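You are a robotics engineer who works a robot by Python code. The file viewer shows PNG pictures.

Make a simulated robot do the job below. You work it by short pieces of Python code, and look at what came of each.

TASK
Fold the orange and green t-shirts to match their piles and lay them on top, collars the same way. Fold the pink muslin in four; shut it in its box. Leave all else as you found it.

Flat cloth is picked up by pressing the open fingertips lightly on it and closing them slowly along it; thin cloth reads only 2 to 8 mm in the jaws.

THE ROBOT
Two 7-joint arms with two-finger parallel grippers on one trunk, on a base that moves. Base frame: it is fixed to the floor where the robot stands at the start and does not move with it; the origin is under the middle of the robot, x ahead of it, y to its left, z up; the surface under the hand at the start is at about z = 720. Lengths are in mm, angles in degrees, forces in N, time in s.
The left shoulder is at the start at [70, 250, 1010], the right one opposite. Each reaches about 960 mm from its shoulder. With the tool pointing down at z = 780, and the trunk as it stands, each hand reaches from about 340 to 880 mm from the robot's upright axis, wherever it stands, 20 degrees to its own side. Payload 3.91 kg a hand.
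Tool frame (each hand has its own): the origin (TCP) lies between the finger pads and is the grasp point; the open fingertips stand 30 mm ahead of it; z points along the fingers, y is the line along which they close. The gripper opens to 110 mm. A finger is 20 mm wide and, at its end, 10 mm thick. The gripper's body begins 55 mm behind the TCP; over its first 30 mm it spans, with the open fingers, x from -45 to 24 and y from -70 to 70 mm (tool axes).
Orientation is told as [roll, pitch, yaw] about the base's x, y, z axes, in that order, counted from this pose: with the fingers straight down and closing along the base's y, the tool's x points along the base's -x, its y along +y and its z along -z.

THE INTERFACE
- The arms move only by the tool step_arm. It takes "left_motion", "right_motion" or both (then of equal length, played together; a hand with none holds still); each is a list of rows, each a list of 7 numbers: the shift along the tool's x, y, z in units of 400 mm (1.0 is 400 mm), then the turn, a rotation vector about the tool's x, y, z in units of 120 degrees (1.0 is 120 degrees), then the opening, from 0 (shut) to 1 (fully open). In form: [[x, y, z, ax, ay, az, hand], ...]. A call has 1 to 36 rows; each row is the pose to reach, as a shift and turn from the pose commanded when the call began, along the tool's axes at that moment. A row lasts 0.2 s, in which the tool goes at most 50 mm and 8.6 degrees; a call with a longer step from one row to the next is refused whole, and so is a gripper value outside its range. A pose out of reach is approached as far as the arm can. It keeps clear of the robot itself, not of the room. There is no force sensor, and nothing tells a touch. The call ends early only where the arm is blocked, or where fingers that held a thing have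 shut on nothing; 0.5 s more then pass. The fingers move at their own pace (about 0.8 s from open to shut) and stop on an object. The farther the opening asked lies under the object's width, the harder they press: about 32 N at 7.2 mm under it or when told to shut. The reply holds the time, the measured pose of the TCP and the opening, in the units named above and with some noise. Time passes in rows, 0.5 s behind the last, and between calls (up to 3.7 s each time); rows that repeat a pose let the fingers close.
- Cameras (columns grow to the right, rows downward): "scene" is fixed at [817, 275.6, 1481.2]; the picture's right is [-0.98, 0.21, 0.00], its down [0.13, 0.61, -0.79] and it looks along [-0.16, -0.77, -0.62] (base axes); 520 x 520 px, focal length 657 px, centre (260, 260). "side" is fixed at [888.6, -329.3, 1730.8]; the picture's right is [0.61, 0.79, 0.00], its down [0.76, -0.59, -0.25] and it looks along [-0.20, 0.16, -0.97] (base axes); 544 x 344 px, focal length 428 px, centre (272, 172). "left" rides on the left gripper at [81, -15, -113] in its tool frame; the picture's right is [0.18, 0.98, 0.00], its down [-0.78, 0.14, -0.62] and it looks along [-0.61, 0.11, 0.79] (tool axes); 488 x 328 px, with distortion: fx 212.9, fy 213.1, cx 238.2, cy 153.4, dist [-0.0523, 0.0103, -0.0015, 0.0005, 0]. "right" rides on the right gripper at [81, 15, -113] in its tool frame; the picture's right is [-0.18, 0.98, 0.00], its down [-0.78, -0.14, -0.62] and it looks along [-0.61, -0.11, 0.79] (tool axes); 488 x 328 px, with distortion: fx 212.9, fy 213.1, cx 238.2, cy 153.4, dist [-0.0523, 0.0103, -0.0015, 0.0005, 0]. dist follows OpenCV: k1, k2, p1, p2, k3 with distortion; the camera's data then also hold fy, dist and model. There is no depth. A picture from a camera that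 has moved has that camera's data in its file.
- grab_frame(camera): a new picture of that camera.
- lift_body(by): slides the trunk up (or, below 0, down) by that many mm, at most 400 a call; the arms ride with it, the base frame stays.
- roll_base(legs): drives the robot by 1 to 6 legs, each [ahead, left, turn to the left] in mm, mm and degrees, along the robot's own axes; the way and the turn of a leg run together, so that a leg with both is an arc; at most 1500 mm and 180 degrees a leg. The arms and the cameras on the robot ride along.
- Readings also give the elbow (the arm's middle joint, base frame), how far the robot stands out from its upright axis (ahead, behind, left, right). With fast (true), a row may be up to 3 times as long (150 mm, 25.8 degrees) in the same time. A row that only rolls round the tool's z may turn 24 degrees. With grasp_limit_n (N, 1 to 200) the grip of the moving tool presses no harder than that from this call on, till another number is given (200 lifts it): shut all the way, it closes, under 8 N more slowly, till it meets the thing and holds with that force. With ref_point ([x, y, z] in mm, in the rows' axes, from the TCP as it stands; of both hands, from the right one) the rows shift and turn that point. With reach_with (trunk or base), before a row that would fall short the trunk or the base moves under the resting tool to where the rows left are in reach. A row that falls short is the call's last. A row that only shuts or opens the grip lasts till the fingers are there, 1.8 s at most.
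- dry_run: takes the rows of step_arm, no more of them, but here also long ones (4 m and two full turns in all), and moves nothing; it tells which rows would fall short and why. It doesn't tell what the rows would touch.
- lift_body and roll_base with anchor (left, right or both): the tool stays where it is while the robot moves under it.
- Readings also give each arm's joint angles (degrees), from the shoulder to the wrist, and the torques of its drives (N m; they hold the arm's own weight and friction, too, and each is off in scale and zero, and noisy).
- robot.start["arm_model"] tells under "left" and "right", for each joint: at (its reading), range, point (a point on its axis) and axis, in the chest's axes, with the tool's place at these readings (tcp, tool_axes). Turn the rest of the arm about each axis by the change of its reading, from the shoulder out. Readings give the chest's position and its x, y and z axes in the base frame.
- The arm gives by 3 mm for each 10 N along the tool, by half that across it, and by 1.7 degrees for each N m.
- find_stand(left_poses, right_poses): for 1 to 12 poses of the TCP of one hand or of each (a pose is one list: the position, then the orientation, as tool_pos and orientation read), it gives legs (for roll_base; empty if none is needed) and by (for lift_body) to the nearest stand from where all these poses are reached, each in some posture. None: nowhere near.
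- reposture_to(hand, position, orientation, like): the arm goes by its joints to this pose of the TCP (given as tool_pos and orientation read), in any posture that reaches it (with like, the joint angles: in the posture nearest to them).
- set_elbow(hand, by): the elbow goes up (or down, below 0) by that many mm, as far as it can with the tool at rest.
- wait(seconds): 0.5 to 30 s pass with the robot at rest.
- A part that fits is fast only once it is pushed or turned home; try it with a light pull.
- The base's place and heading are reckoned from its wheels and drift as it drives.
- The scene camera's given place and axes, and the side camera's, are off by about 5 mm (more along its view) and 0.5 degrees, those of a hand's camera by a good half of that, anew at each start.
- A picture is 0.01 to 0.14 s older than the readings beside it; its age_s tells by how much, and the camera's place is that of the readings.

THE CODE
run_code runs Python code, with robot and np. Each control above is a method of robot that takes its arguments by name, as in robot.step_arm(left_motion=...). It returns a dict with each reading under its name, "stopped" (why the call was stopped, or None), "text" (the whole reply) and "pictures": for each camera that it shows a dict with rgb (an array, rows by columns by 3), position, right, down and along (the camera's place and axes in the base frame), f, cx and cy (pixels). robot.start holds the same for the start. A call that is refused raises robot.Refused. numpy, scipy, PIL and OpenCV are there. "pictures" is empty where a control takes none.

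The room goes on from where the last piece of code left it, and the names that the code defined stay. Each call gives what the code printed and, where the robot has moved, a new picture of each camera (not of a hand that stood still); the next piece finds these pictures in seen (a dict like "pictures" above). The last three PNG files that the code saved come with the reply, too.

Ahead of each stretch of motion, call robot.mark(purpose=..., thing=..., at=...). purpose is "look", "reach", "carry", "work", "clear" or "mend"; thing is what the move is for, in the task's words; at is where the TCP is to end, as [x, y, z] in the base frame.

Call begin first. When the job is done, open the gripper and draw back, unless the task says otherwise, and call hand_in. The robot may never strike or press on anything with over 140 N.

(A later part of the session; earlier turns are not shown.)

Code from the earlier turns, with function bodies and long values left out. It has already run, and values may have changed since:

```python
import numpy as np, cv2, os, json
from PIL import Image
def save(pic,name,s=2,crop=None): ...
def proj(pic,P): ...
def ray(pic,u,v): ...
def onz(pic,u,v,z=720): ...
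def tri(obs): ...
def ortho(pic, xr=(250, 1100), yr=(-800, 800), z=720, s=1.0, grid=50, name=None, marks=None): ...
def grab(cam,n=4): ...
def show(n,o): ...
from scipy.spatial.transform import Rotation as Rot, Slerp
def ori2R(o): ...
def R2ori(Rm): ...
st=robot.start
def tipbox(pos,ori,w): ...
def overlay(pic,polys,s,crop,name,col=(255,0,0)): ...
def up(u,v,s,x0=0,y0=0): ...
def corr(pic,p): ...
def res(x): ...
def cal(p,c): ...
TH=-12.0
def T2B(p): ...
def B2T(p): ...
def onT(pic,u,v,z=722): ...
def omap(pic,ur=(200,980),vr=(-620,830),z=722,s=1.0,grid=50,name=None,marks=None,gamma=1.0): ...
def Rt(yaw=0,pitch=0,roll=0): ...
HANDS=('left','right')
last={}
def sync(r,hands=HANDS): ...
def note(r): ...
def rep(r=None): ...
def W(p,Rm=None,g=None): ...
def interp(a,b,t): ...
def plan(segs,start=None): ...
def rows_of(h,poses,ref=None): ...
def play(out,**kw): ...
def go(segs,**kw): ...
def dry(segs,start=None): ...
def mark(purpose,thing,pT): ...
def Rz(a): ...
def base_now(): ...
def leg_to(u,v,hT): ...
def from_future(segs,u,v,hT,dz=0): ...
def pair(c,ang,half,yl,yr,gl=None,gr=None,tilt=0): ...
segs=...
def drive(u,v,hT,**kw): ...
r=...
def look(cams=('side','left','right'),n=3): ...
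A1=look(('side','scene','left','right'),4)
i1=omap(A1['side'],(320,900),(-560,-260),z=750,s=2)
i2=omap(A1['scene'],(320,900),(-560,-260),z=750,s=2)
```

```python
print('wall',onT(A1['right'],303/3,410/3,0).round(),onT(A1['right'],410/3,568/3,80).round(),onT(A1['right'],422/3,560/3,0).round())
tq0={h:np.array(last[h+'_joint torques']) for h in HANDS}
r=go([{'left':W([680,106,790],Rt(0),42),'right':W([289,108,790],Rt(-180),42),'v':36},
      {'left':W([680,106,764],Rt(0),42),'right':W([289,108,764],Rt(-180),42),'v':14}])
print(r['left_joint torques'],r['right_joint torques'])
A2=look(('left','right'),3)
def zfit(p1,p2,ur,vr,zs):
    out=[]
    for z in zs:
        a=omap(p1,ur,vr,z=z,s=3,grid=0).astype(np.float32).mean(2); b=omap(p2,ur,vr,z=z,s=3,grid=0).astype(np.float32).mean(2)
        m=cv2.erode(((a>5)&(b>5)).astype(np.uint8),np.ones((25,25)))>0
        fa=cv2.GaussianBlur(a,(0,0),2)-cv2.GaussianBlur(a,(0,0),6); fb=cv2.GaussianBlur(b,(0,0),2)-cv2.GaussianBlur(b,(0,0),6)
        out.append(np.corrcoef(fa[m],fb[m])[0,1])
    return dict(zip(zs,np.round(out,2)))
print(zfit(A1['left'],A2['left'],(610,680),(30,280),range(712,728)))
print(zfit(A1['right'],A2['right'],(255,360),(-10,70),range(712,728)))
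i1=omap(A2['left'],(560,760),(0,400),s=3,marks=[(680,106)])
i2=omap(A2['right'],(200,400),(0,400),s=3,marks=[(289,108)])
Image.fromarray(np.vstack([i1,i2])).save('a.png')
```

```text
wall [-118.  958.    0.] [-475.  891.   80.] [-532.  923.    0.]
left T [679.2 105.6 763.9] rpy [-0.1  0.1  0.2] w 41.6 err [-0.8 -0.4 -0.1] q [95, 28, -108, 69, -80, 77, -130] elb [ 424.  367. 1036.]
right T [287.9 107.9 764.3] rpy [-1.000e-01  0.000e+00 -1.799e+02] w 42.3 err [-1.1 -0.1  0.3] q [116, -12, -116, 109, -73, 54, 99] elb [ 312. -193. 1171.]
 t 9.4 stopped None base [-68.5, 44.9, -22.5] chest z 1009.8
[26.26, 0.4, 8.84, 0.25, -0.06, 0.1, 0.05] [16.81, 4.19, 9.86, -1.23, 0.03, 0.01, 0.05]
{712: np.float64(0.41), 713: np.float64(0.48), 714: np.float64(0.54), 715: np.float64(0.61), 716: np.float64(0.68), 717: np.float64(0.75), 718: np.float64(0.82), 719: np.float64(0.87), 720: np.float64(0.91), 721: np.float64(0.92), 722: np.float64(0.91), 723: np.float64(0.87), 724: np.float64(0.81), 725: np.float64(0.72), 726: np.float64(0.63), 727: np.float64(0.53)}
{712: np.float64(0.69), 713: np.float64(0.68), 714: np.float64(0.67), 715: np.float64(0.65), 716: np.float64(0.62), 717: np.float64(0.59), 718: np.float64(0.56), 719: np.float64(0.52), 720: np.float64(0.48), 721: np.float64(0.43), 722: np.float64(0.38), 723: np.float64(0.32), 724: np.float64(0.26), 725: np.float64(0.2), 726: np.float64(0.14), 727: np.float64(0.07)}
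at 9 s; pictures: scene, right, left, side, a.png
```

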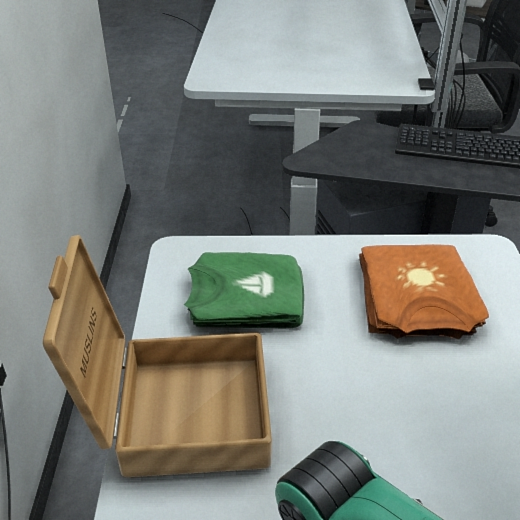

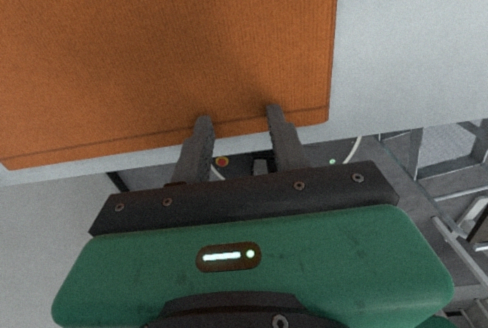

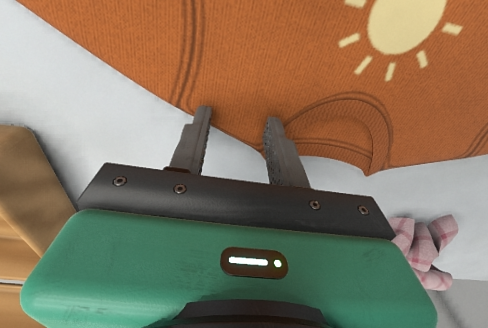

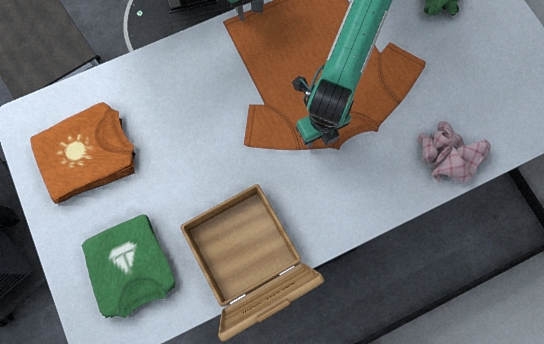

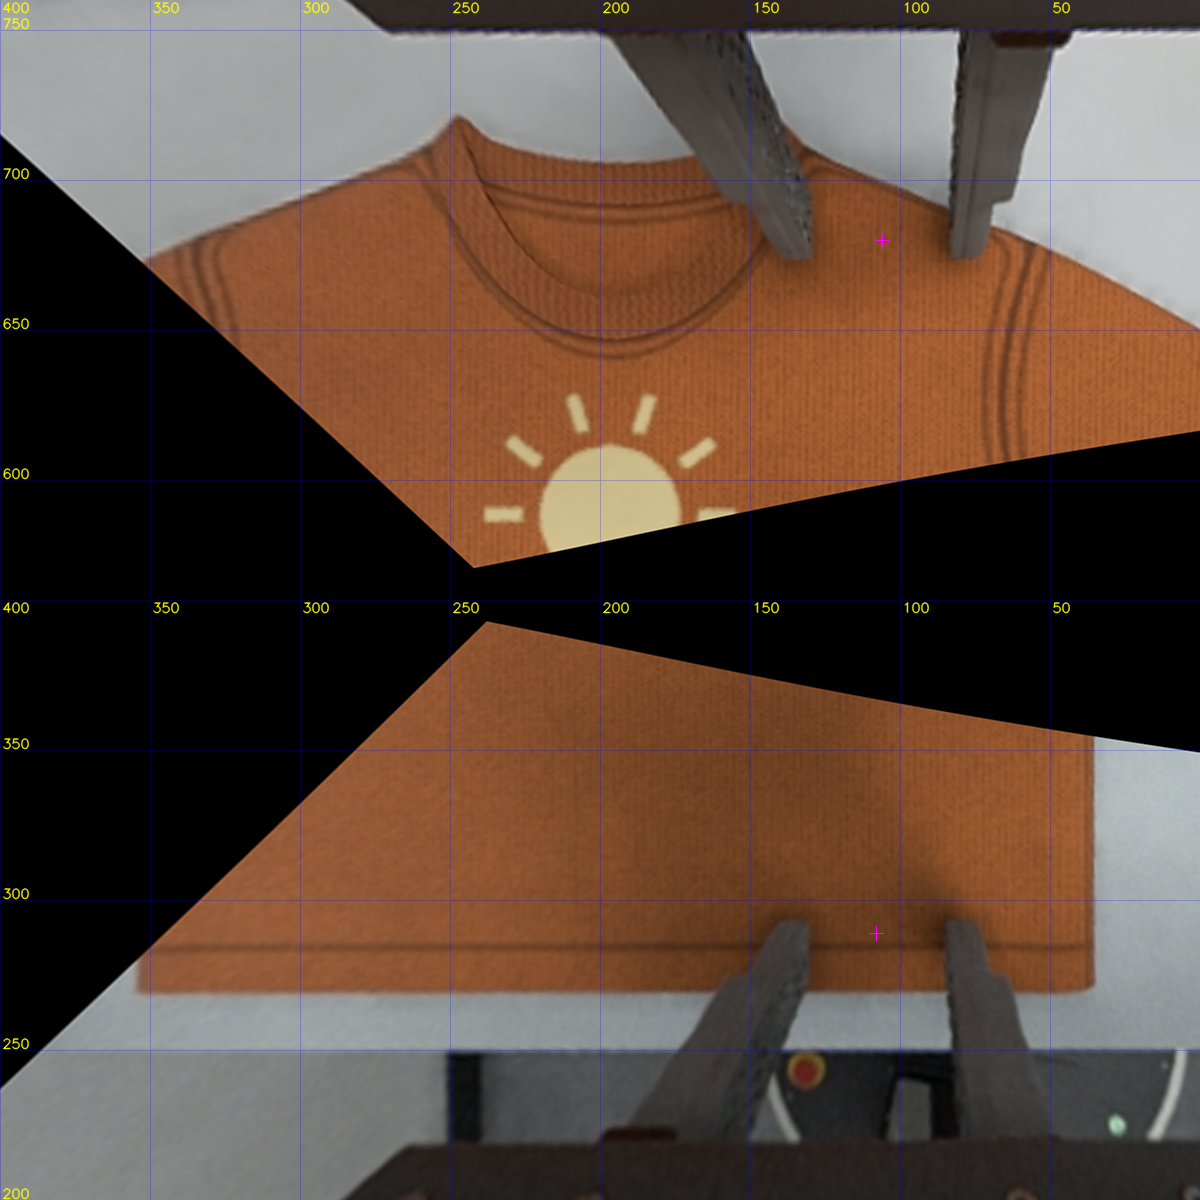

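```python
AM=st['arm_model']
def fk(h,q,r=None):
    r=r or last; m=AM[h]; Rc=np.eye(3); tc=np.zeros(3); pts=[]; axs=[]
    for i in range(7):
        p=Rc@np.array(m['point'][i])+tc; a=Rc@np.array(m['axis'][i]); a/=np.linalg.norm(a)
        pts.append(p); axs.append(a)
        Ri=Rot.from_rotvec(a*np.radians(q[i]-m['at'][i])).as_matrix()
        Rc=Ri@Rc; tc=Ri@(tc-p)+p
    tcp=Rc@np.array(m['tcp'])+tc; Rm=Rc@np.array(m['tool_axes']).T
    Cx=np.array(r['chest axes']).T; c0=np.array(r['chest position'])
    return np.array(pts)@Cx.T+c0,np.array(axs)@Cx.T,Cx@tcp+c0,Cx@Rm
def jac(h,r=None):
    r=r or last; pts,axs,tcp,Rm=fk(h,r[h+'_joint angles'],r)
    return np.cross(axs,tcp+Rm[:,2]*30-pts)/1000
def force(h,t0,r=None):
    r=r or last; J=jac(h,r); dt=np.array(r[h+'_joint torques'])-t0
    Fz=-(J[:,2]@dt)/(J[:,2]@J[:,2])
    return round(float(Fz),1), B2T(-np.linalg.lstsq(J,dt,rcond=None)[0]).round(1)
def tq(): return {h:np.array(last[h+'_joint torques']) for h in HANDS}
for h in HANDS: print(h,fk(h,last[h+'_joint angles'])[2].round(1),last[h+'_tool_pos'])
tq0=tq()
r=go([{'left':W([680,106,748]),'right':W([289,108,745]),'v':7}])
for h in HANDS: print(h,last[h+'_joint torques'],force(h,tq0[h]))
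```

```text
left [683.6 -35.6 766.4] [686.3, -37.9, 763.9]
right [302.2  48.  765.9] [304.0, 45.7, 764.3]
left T [679.3 106.1 751.4] rpy [0.  0.  0.1] w 41.6 err [-0.7  0.1  3.4] q [94, 28, -108, 68, -81, 76, -131] elb [ 425.  365. 1028.]
right T [288.8 108.6 751.9] rpy [2.0e-01 1.0e-01 1.8e+02] w 41.6 err [-0.2  0.6  6.9] q [115, -13, -118, 108, -74, 53, 100] elb [ 315. -188. 1163.]
 t 10.7 stopped None base [-68.5, 44.9, -22.5] chest z 1010.1
left [23.95, -0.95, 7.11, 0.37, 0.12, 0.09, 0.0] (3.8, array([-0.7,  1.5,  4.5]))
right [13.02, 0.74, 4.2, -0.19, 0.04, 0.09, -0.02] (17.2, array([-1.3, -0.1, 18.2]))
at 11 s; pictures: scene, right, left, side
```

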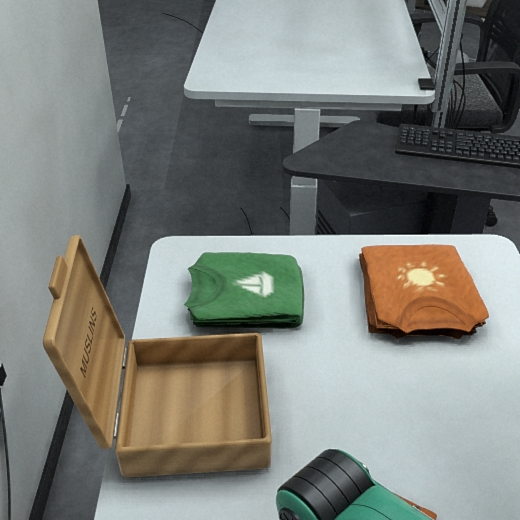

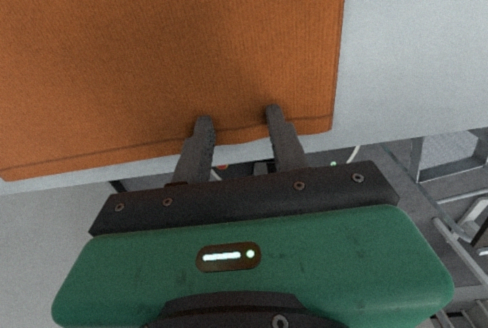

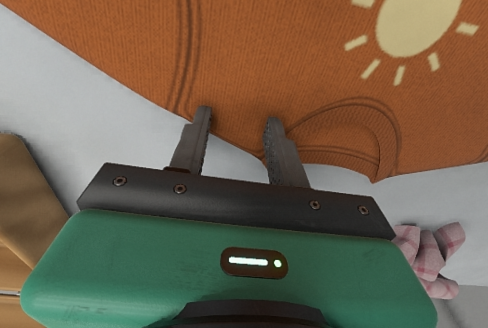

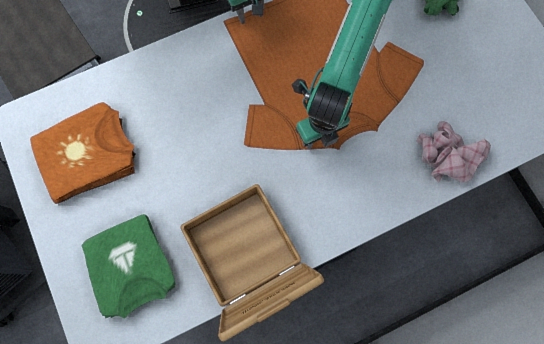

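```python
mark('reach','orange t-shirt',[680,106,751])
r=go([{'left':W([680,106,748.5]),'right':W([289,108,749])},
      {'left':W(None,None,0),'right':W(None,None,0),'n':8},{'n':2}])
A=look(('left','right'),2)
i1=cv2.resize(A['left']['rgb'][40:200,120:360],None,fx=5,fy=5,interpolation=cv2.INTER_CUBIC)
i2=cv2.resize(A['right']['rgb'][40:200,120:360],None,fx=5,fy=5,interpolation=cv2.INTER_CUBIC)
Image.fromarray(np.vstack([i1,i2])).save('a.png')
```

```text
left T [679.5 105.6 751.6] rpy [ 0.1  0.  -0.1] w 4.6 err [-0.5 -0.4  3.1] q [94, 28, -108, 68, -81, 76, -131] elb [ 426.  364. 1029.]
right T [288.9 108.3 752.2] rpy [-1.000e-01 -0.000e+00  1.798e+02] w 4.6 err [-0.1  0.3  3.2] q [115, -13, -118, 109, -74, 53, 100] elb [ 314. -190. 1163.]
 t 18.1 stopped None base [-68.5, 44.9, -22.5] chest z 1009.9
at 18 s; pictures: scene, right, left, side, a.png
```

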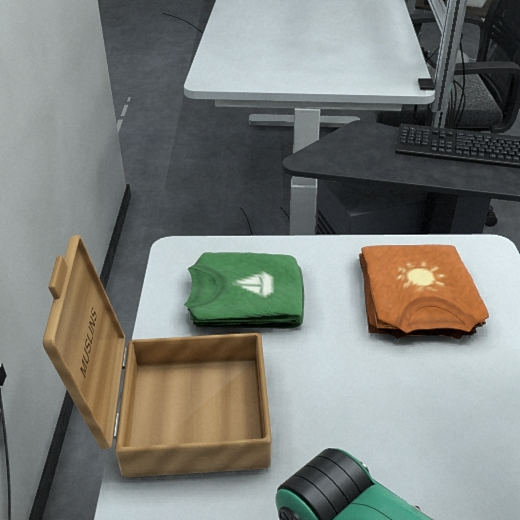

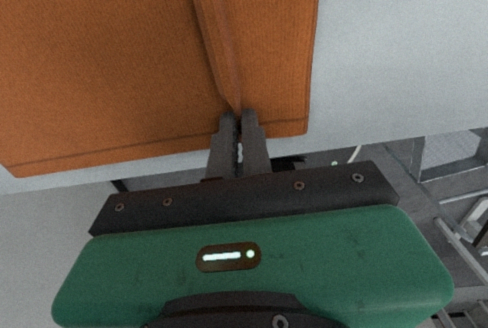

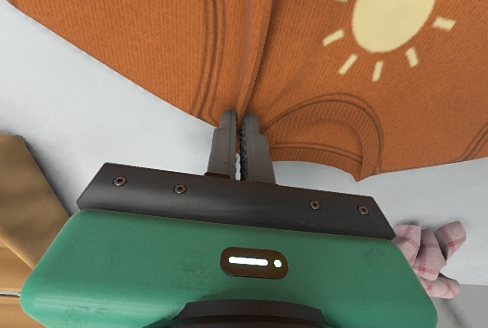

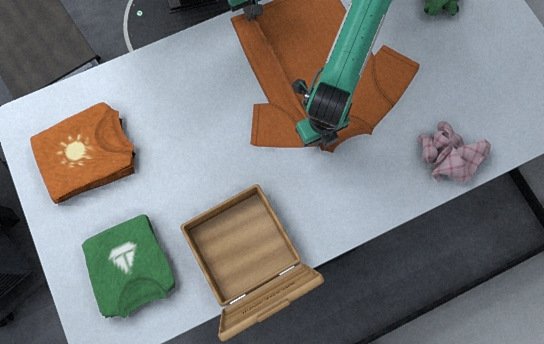

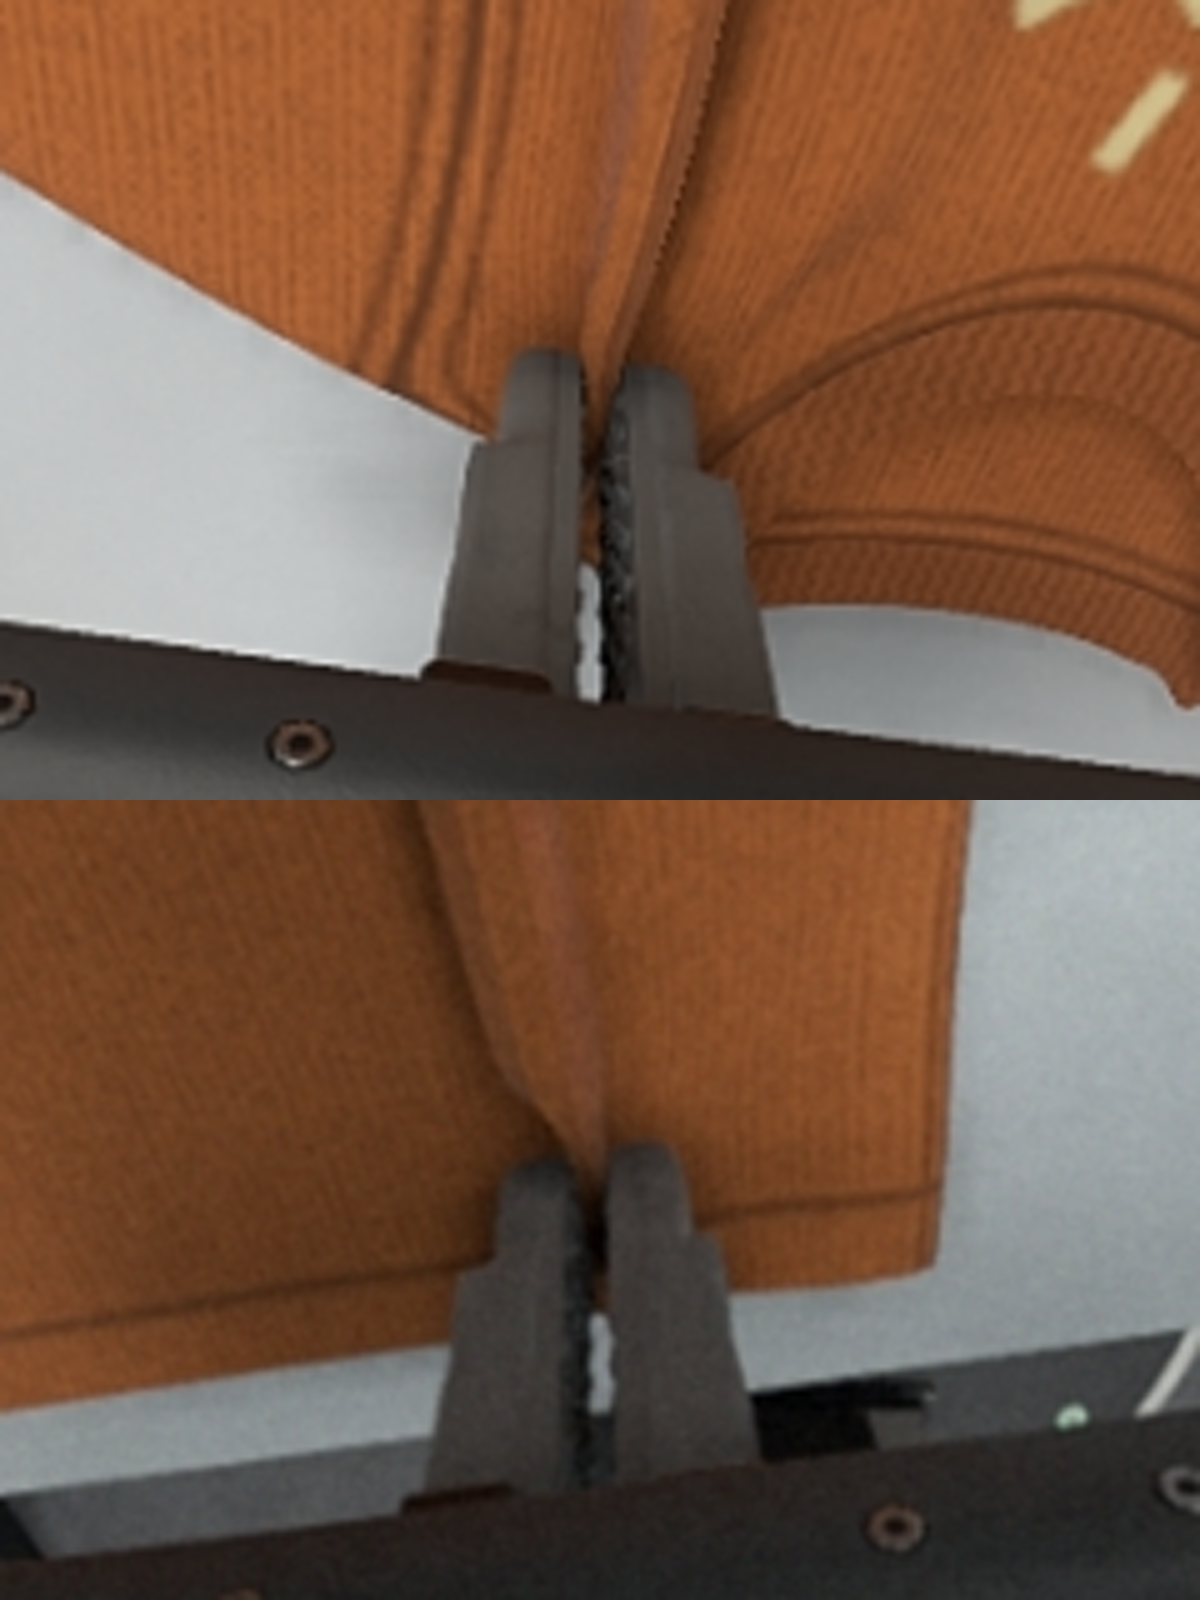

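```python
mark('work','orange t-shirt',[640,205,760])
r=go([pair([484.5,112,790],0,195.5,0,-180)|{'v':20},
      pair([484.5,150,950],0,197,0,-180)|{'v':33}])
```

```text
left T [679.6 148.9 950.6] rpy [ 0.2  0.2 -0.1] w 3.2 err [-1.9 -1.1  0.6] q [109, 32, -104, 68, -74, 93, -135] elb [ 400.  395. 1121.]
right T [286.6 149.1 950.5] rpy [1.000e-01 2.000e-01 1.798e+02] w 4.4 err [-0.9 -0.9  0.5] q [127, -9, -97, 101, -56, 73, 92] elb [ 272. -208. 1243.]
 t 20.9 stopped None base [-68.5, 44.9, -22.5] chest z 1010.4
at 21 s; pictures: scene, right, left, side
```

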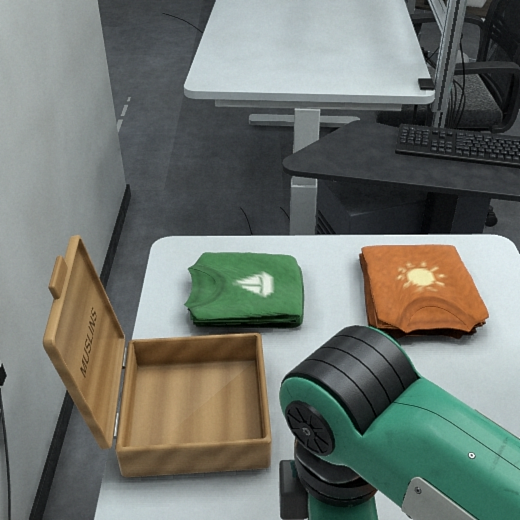

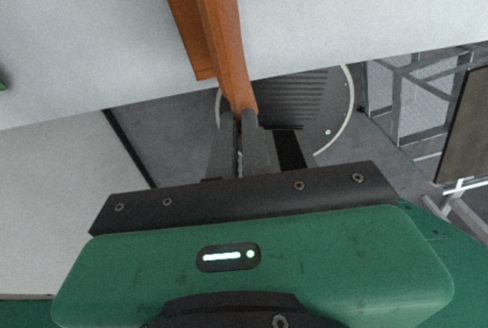

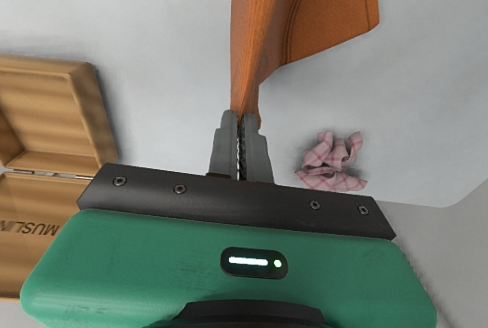

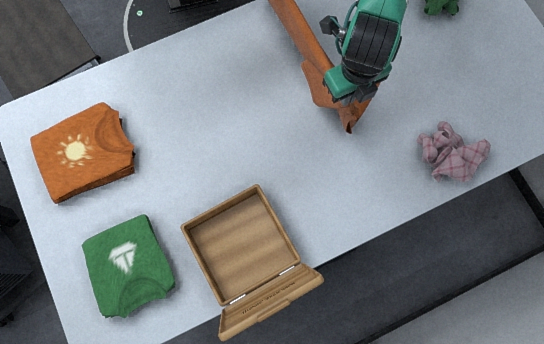

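```python
from scipy.interpolate import PchipInterpolator
def flow(keys,fn,v=35,w=7.5,ease=3):
    """keys: list of parameter vectors; fn(params)-> segment dict. smooth path with eased ends; gives segs"""
    K=np.array(keys,float)
    def dist(a,b):
        A,B=fn(a),fn(b); d=1e-4
        for h in HANDS:
            if h in A:
                d=max(d,np.linalg.norm(A[h][0]-B[h][0])/v)
                if A[h][1] is not None: d=max(d,np.degrees(Rot.from_matrix(A[h][1].T@B[h][1]).magnitude())/w)
        return d
    t=np.r_[0,np.cumsum([sum(dist(K[i]+(K[i+1]-K[i])*k/4,K[i]+(K[i+1]-K[i])*(k+1)/4) for k in range(4)) for i in range(len(K)-1)])]
    f=PchipInterpolator(t,K) if len(K)>2 else (lambda x:K[0]+np.multiply.outer(x/t[-1],K[1]-K[0]))
    tt=np.linspace(0,t[-1],120); PP=f(tt)
    s=np.r_[0,np.cumsum([dist(PP[i],PP[i+1]) for i in range(119)])]
    n=int(np.ceil(s[-1]+ease*0.9)); n=max(n,1)
    sp=np.array([min(1,(i+1)/(ease+1),(n-i)/(ease+1)) for i in range(n)])
    while s[-1]/sp.sum()>1.0:
        n+=1; sp=np.array([min(1,(i+1)/(ease+1),(n-i)/(ease+1)) for i in range(n)])
    ss=np.cumsum(sp)/sp.sum()*s[-1]
    return [fn(f(np.interp(x,s,tt)))|{'v':49,'w':8.5} for x in ss]
fn=lambda k: pair(k[:3],k[3],k[4],0,-180)
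segs=flow([[484.5,150,950,0,197],[484.5,175,1085,3,197],[450,110,1120,40,197],[305,10,1110,90,197]],fn,v=32,w=6)
r=dry(segs)
if r.get('every row is in reach') is not None or 'every row' in r['text']: r=go(segs)
```

```text
24 rows: every row is in reach
left T [ 303.4  205.9 1109.8] rpy [ 0.1  0.1 89.9] w 3.2 err [-1.6 -1.1 -0.2] q [150, 56, -105, 124, -43, 101, -11] elb [ 218.  557. 1214.]
right T [ 303.9 -188.3 1109.8] rpy [ -0.1   0.1 -90.3] w 4.4 err [-1.1 -1.3 -0.2] q [126, 40, -84, 113, -52, 104, -21] elb [ 155. -514. 1199.]
 t 27.8 stopped None base [-68.5, 44.9, -22.5] chest z 1009.6
at 28 s; pictures: scene, right, left, side
```

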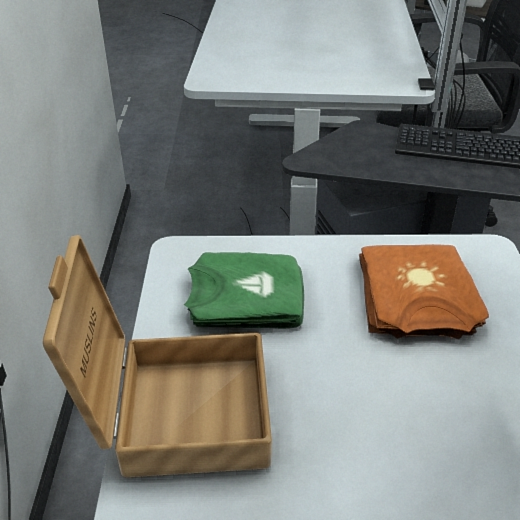

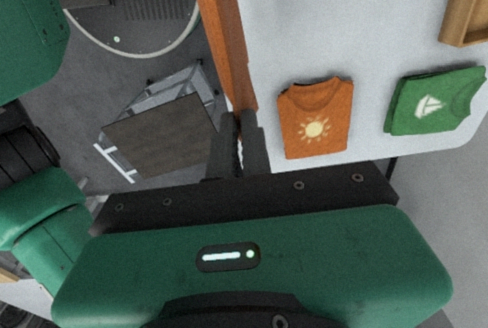

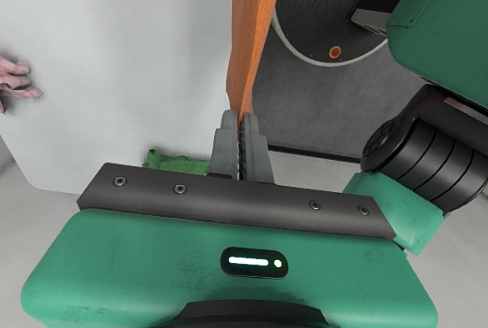

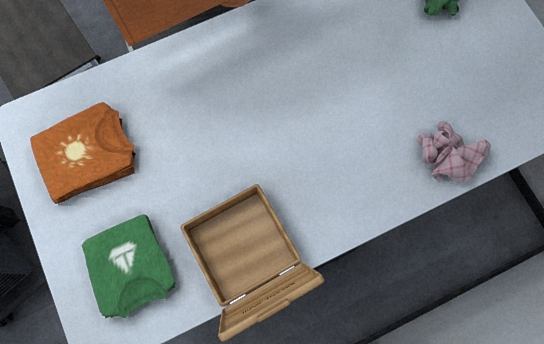

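```python
segs=flow([[305,10,1110,90,197],[335,10,1060,90,197],[480,10,915,90,197],[625,10,775,90,197],[650,10,762,90,197]],fn,v=26,w=6)
r=dry(segs)
if 'every row' in r['text']: r=go(segs)
A=look(('side','scene','left','right'),3)
_=omap(A['side'],(220,780),(-300,330),s=2,name='a.png')
```

```text
22 rows: every row is in reach
left T [649.1 206.5 762.2] rpy [ 0.   0.3 90.1] w 3.2 err [-0.9 -0.5  0.2] q [104, 40, -122, 81, -75, 70, -44] elb [ 388.  445. 1078.]
right T [ 648.9 -186.5  762.7] rpy [  0.1  -0.1 -89.8] w 4.4 err [-1.1  0.5  0.7] q [90, 12, -101, 55, -84, 81, -58] elb [ 324. -365. 1009.]
 t 33.8 stopped None base [-68.5, 44.9, -22.5] chest z 1009.7
at 34 s; pictures: scene, right, left, side, a.png
```

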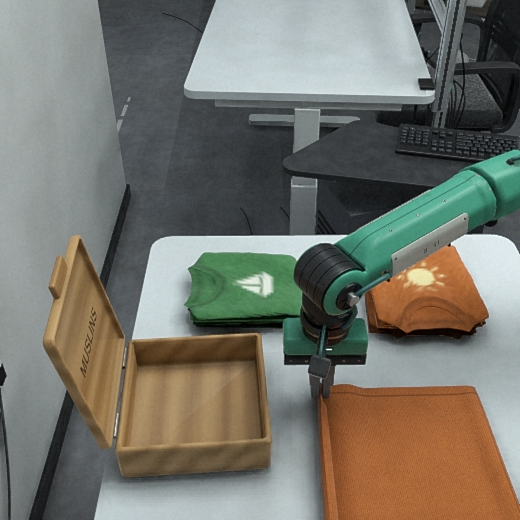

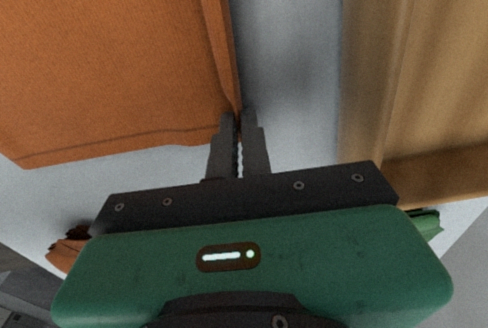

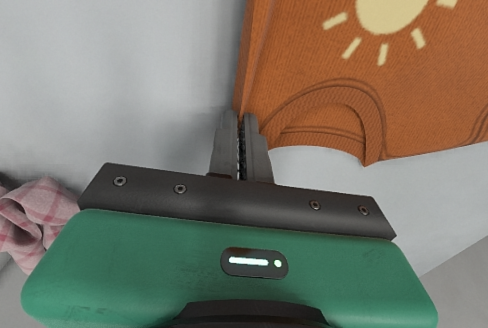

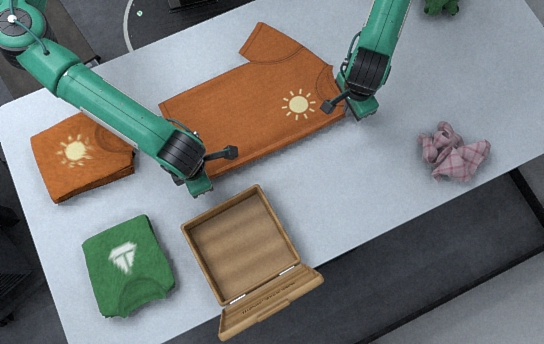

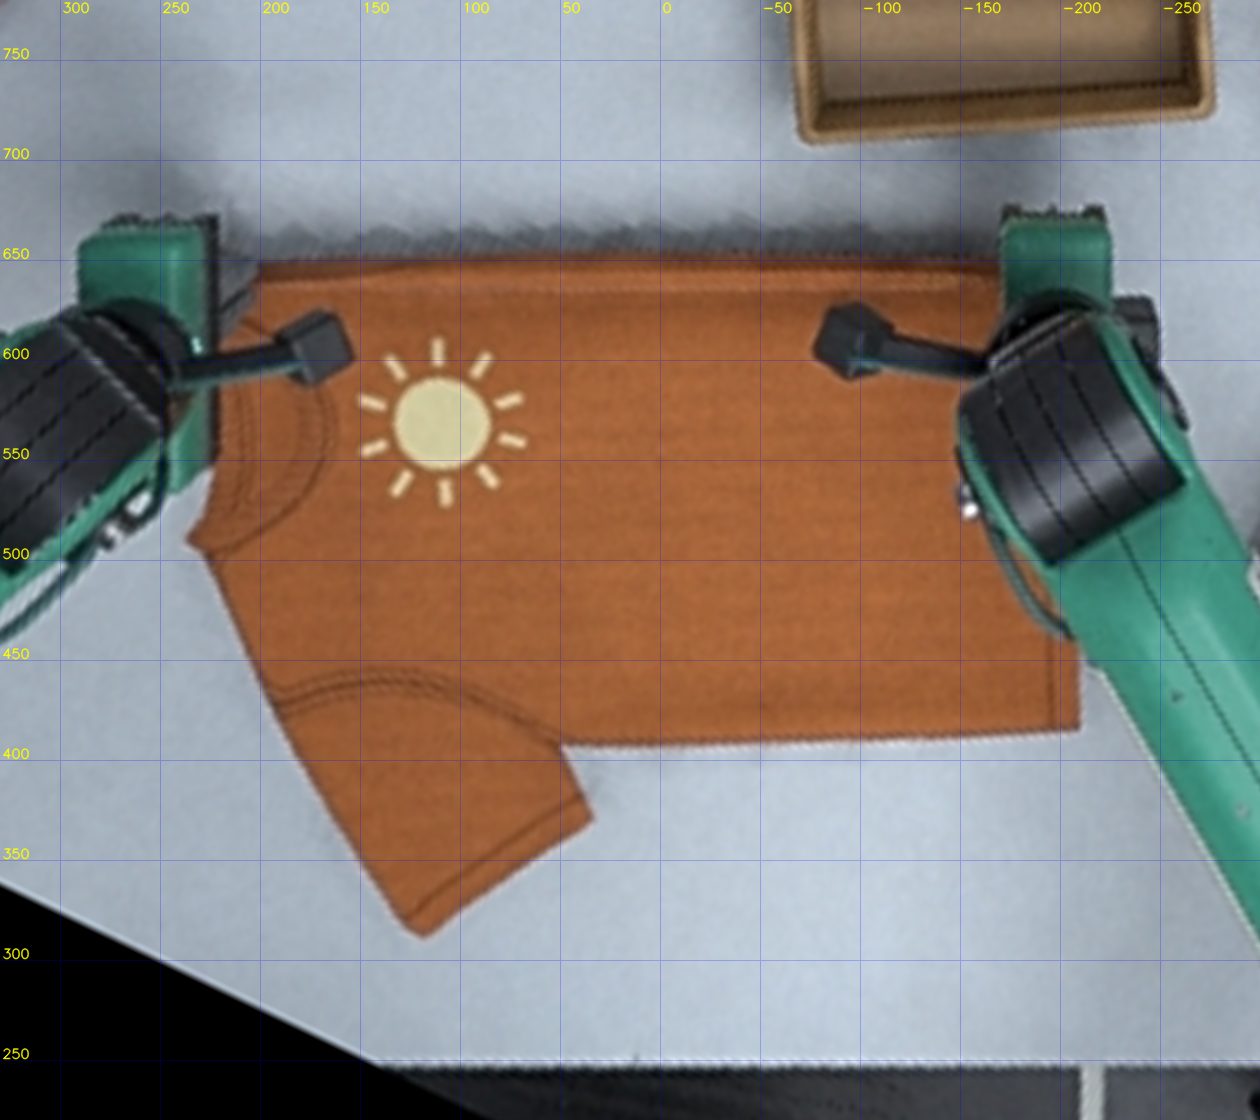

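```python
mark('clear','orange t-shirt',[660,207,795])
r=go([pair([655,10,763],90,197,0,-180,16,16),pair([662,10,767],90,197,0,-180,26,26),pair([668,10,778],90,197,0,-180,32,32),pair([660,10,798],90,197,0,-180,38,38)])
mark('reach','orange t-shirt',[477,203,752])
r=go([{'left':W([580,205,812],Rt(90),42),'right':W([585,-188,812],Rt(-90),42)},{'left':W([477,203,785],Rt(90),42),'right':W([490,-190,785],Rt(-90),42),'v':38}])
A=look(('side','left','right'),3)
_=omap(A['side'],(280,720),(-300,330),s=2,name='a.png')
i1=omap(A['left'],(350,700),(100,280),s=3,marks=[(477,203)])
i2=omap(A['right'],(350,700),(-260,-80),s=3,marks=[(490,-190)])
Image.fromarray(np.hstack([i1,i2])).save('b.png')
```

```text
left T [658.7 206.  799. ] rpy [-0.2 -0.1 90.1] w 38.2 err [-1.3 -1.   1. ] q [107, 40, -120, 80, -74, 73, -45] elb [ 386.  444. 1091.]
right T [ 659.2 -187.7  799.6] rpy [  0.3  -0.2 -89.8] w 38.4 err [-0.8 -0.7  1.6] q [93, 11, -100, 53, -83, 84, -60] elb [ 325. -357. 1026.]
 t 35.7 stopped None base [-68.5, 44.9, -22.5] chest z 1009.7
left T [476.4 201.5 786. ] rpy [-0.2 -0.1 90.1] w 42.1 err [-0.6 -1.5  1. ] q [114, 52, -125, 117, -84, 70, -20] elb [ 330.  520. 1103.]
right T [ 488.4 -191.1  786. ] rpy [  0.1   0.1 -89.8] w 42.3 err [-1.6 -1.1  1. ] q [96, 31, -103, 97, -86, 80, -35] elb [ 258. -478. 1043.]
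 t 37.8 stopped None base [-68.5, 45.0, -22.5] chest z 1008.2
at 38 s; pictures: scene, right, left, side, a.png, b.png
```

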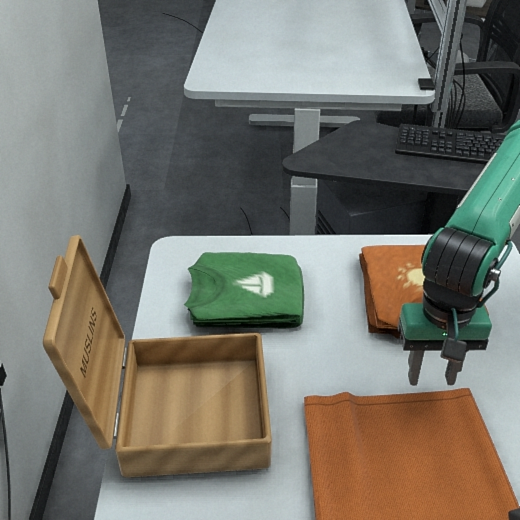

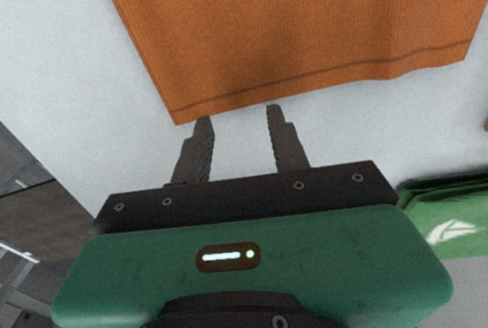

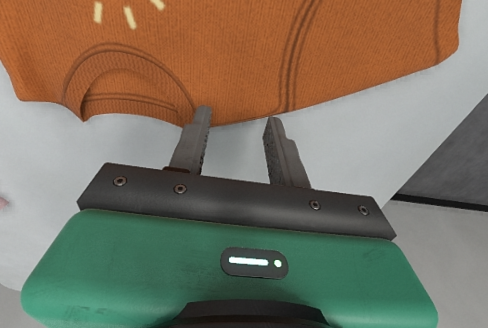

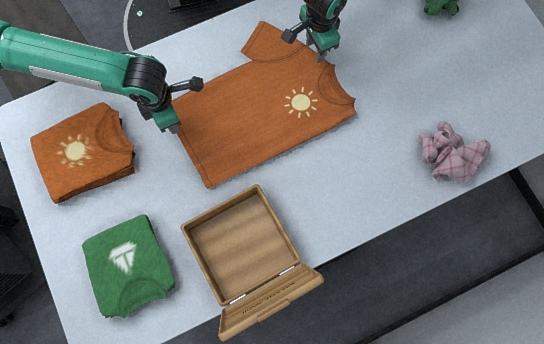

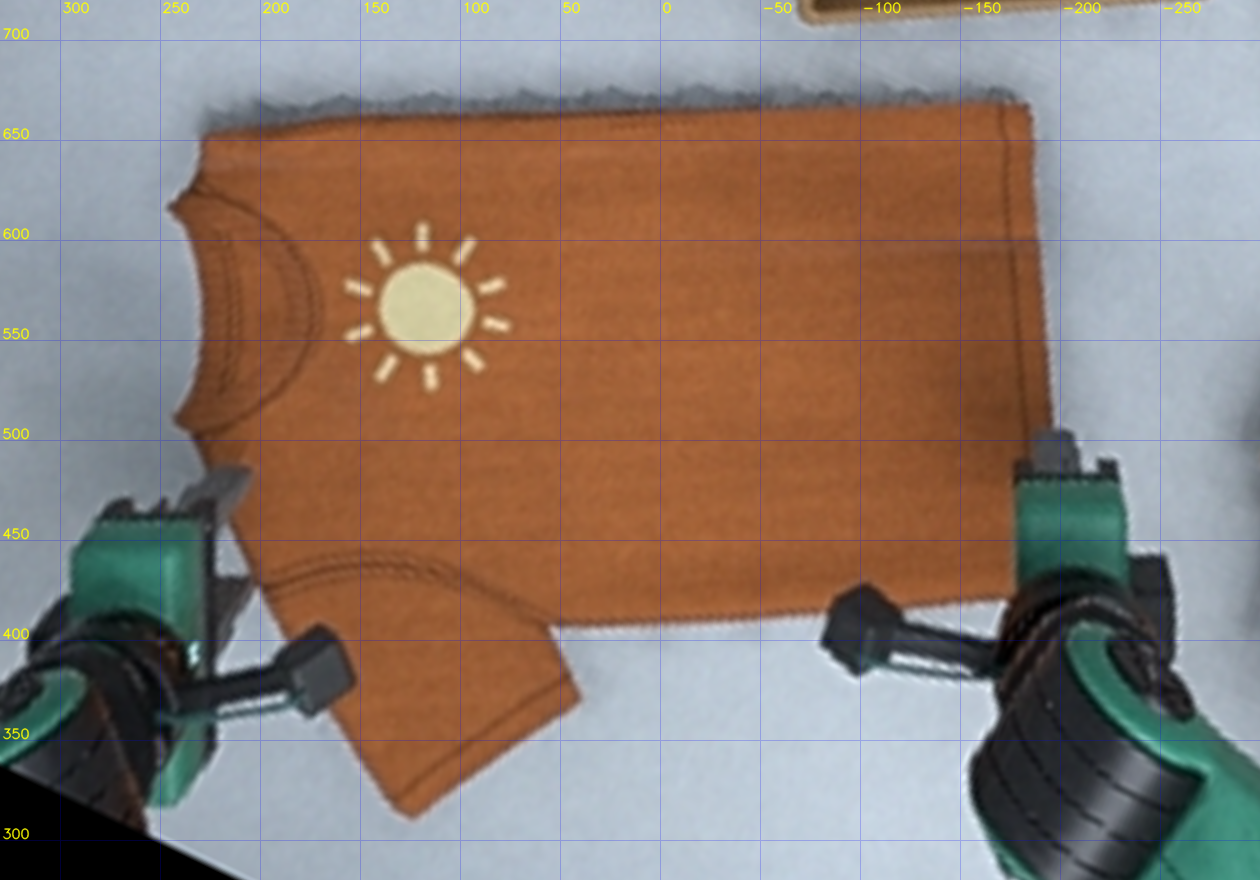

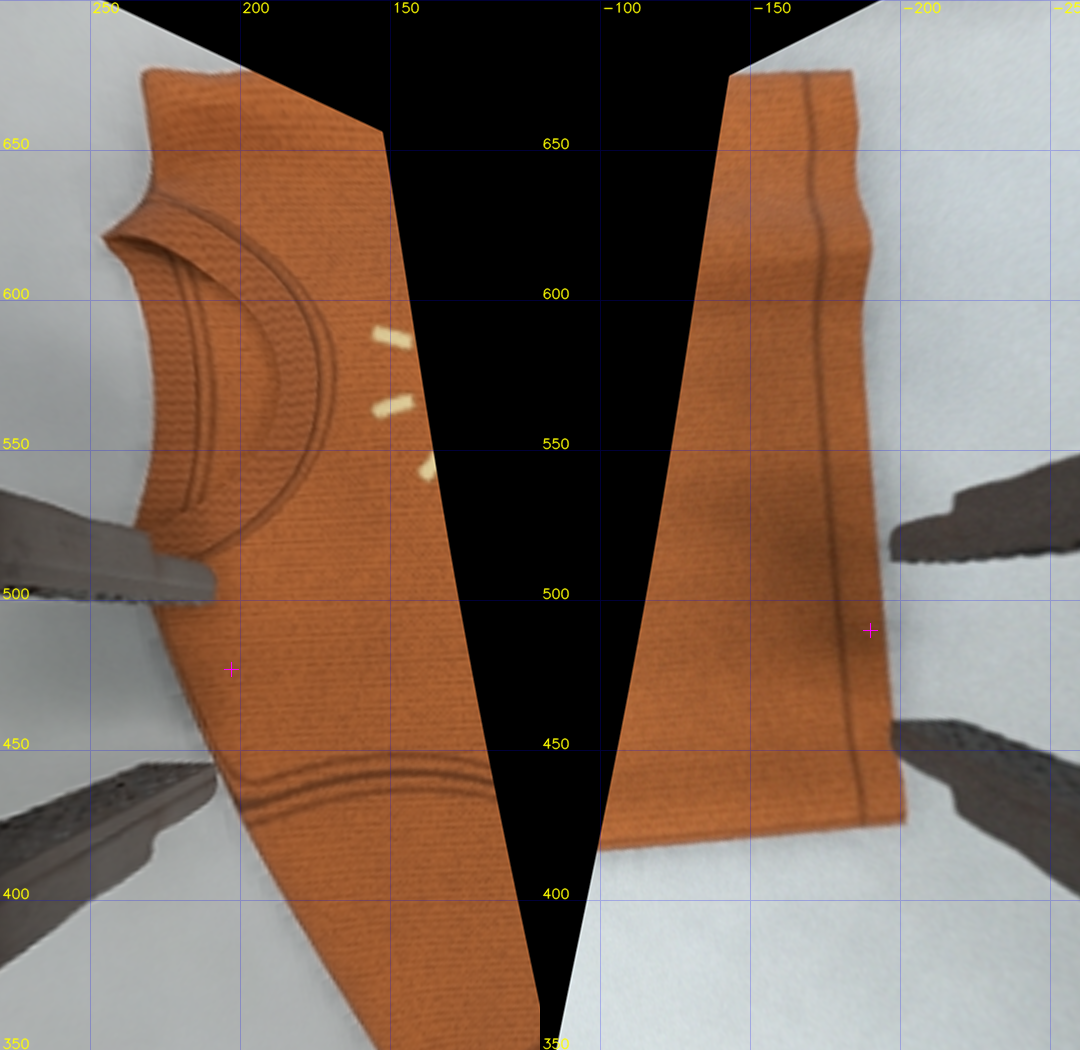

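```python
RL,RR=Rt(93),Rt(-87)
r=go([{'left':W([481,203,762],RL,42),'right':W([501,-175,762],RR,42),'v':16},
      {'left':W([481,203,748.5]),'right':W([501,-175,748.5]),'v':7},{'n':1}])
if abs(r['left_tool_pos'][2]-752)<2.5 and abs(r['right_tool_pos'][2]-752)<2.5 and min(r['left_tool_pos'][2],r['right_tool_pos'][2])>749.7:
    r=go([{'left':W([500,204,748.5],None,0),'right':W([520,-174,748.5],None,0),'n':8},{'n':2}])
```

```text
left T [480.  201.9 751.7] rpy [-0.2  0.  93.1] w 42.1 err [-1.  -1.1  3.2] q [108, 52, -123, 115, -88, 68, -17] elb [ 339.  518. 1079.]
right T [ 499.5 -175.5  753.8] rpy [  0.1   0.1 -87.2] w 42.3 err [-1.5 -0.5  5.3] q [93, 28, -104, 94, -88, 77, -38] elb [ 273. -460. 1025.]
 t 39.0 stopped None base [-68.5, 45.0, -22.4] chest z 1009.8
left T [498.6 202.3 751.8] rpy [-0.3  0.3 92.9] w 4.6 err [-1.4 -1.7  3.3] q [107, 52, -122, 112, -87, 68, -20] elb [ 344.  514. 1077.]
right T [ 518.6 -174.4  753.7] rpy [  0.    0.1 -87.2] w 5.5 err [-1.4 -0.4  5.2] q [93, 26, -103, 90, -88, 78, -40] elb [ 281. -450. 1022.]
 t 41.1 stopped None base [-68.5, 45.0, -22.5] chest z 1009.5
at 41 s; pictures: scene, right, left, side
```

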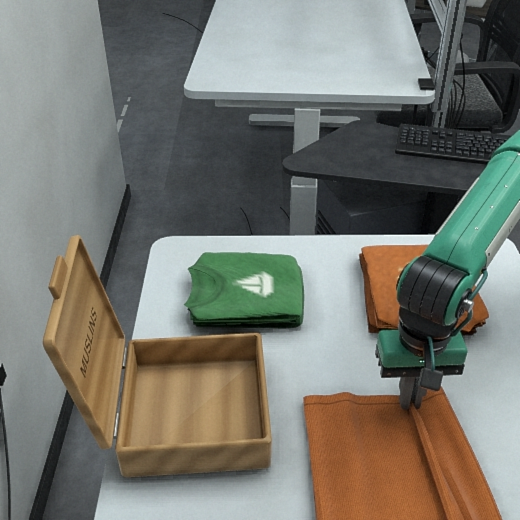

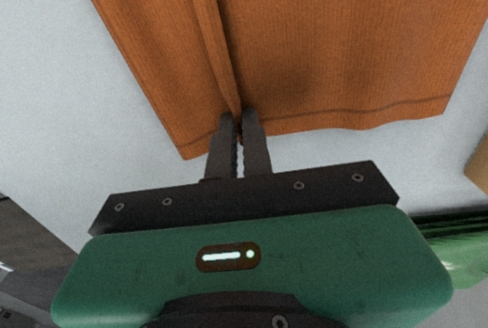

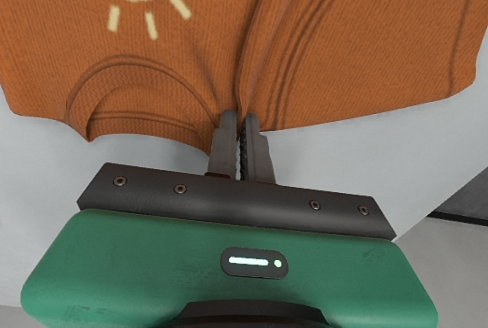

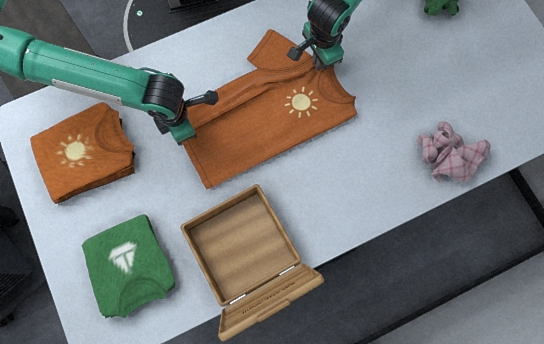

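```python
mark('work','orange t-shirt',[490,204,762])
def two(k): return {'left':W(k[0:3],RL),'right':W(k[3:6],RR)}
segs=flow([[500,204,748.5,520,-174,748.5],[506,205,766,525,-174,764],[572,205,842,566,-173,810],[645,205,922,615,-168,858]],two,v=25)
r=go(segs)
A=look(('side','scene','left','right'),3)
save(A['side'],'a.png',4,(150,0,400,200))
save(A['scene'],'b.png',3,(260,240,520,520))
```

```text
left T [644.  204.3 923.1] rpy [-0.2  0.1 92.9] w 4.6 err [-1.  -0.7  1.1] q [115, 41, -114, 81, -71, 86, -41] elb [ 366.  456. 1135.]
right T [ 614.2 -168.8  860.1] rpy [  0.1   0.  -86.9] w 3.5 err [-0.8 -0.8  2.1] q [98, 16, -98, 66, -81, 88, -54] elb [ 311. -388. 1063.]
 t 44.2 stopped None base [-68.5, 45.0, -22.5] chest z 1010.4
at 45 s; pictures: scene, right, left, side, a.png, b.png
```

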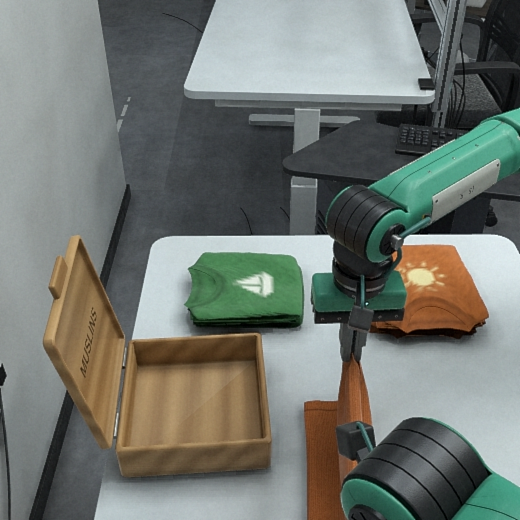

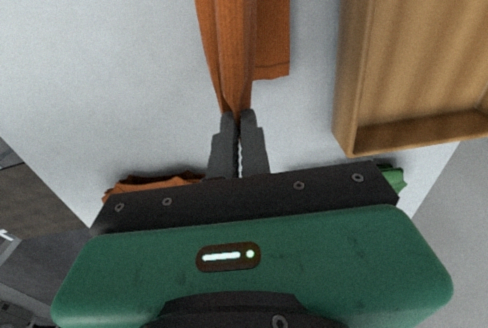

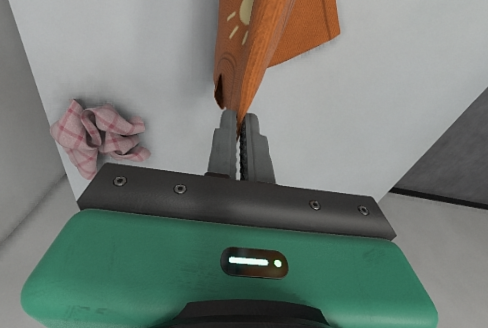

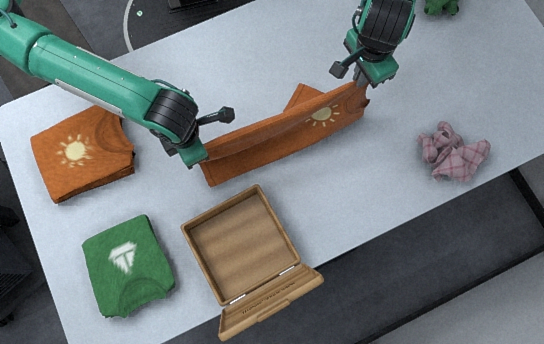

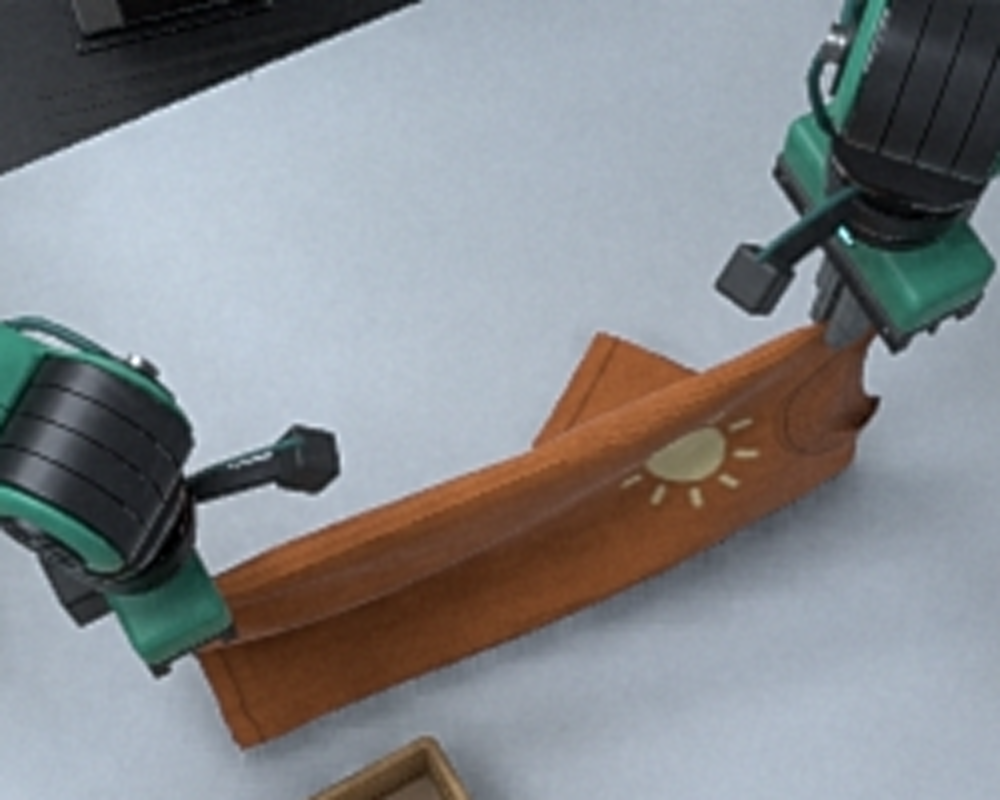

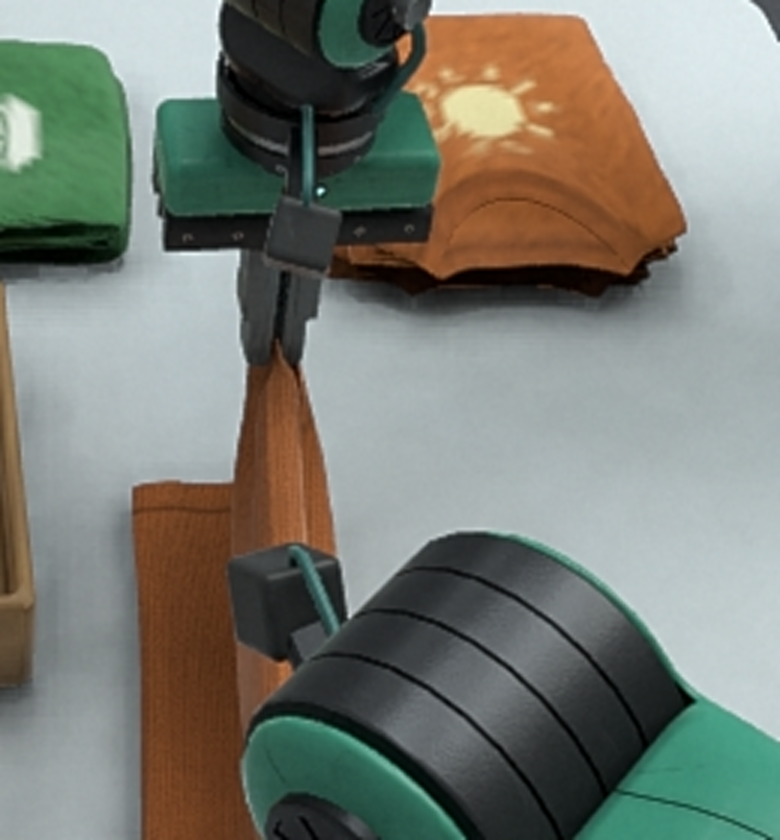

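```python
print(onT(A['side'],300.5,83.7).round(), onT(A['left'],341,33).round())
i1=cv2.resize(A['left']['rgb'][0:150,150:370],None,fx=5,fy=5,interpolation=cv2.INTER_CUBIC)
i2=cv2.resize(A['right']['rgb'][0:150,130:350],None,fx=5,fy=5,interpolation=cv2.INTER_CUBIC)
Image.fromarray(np.vstack([i1,i2])).save('a.png')
```

```text
[521. 140. 722.] [521. 136. 722.]
at 45 s; pictures: a.png
```

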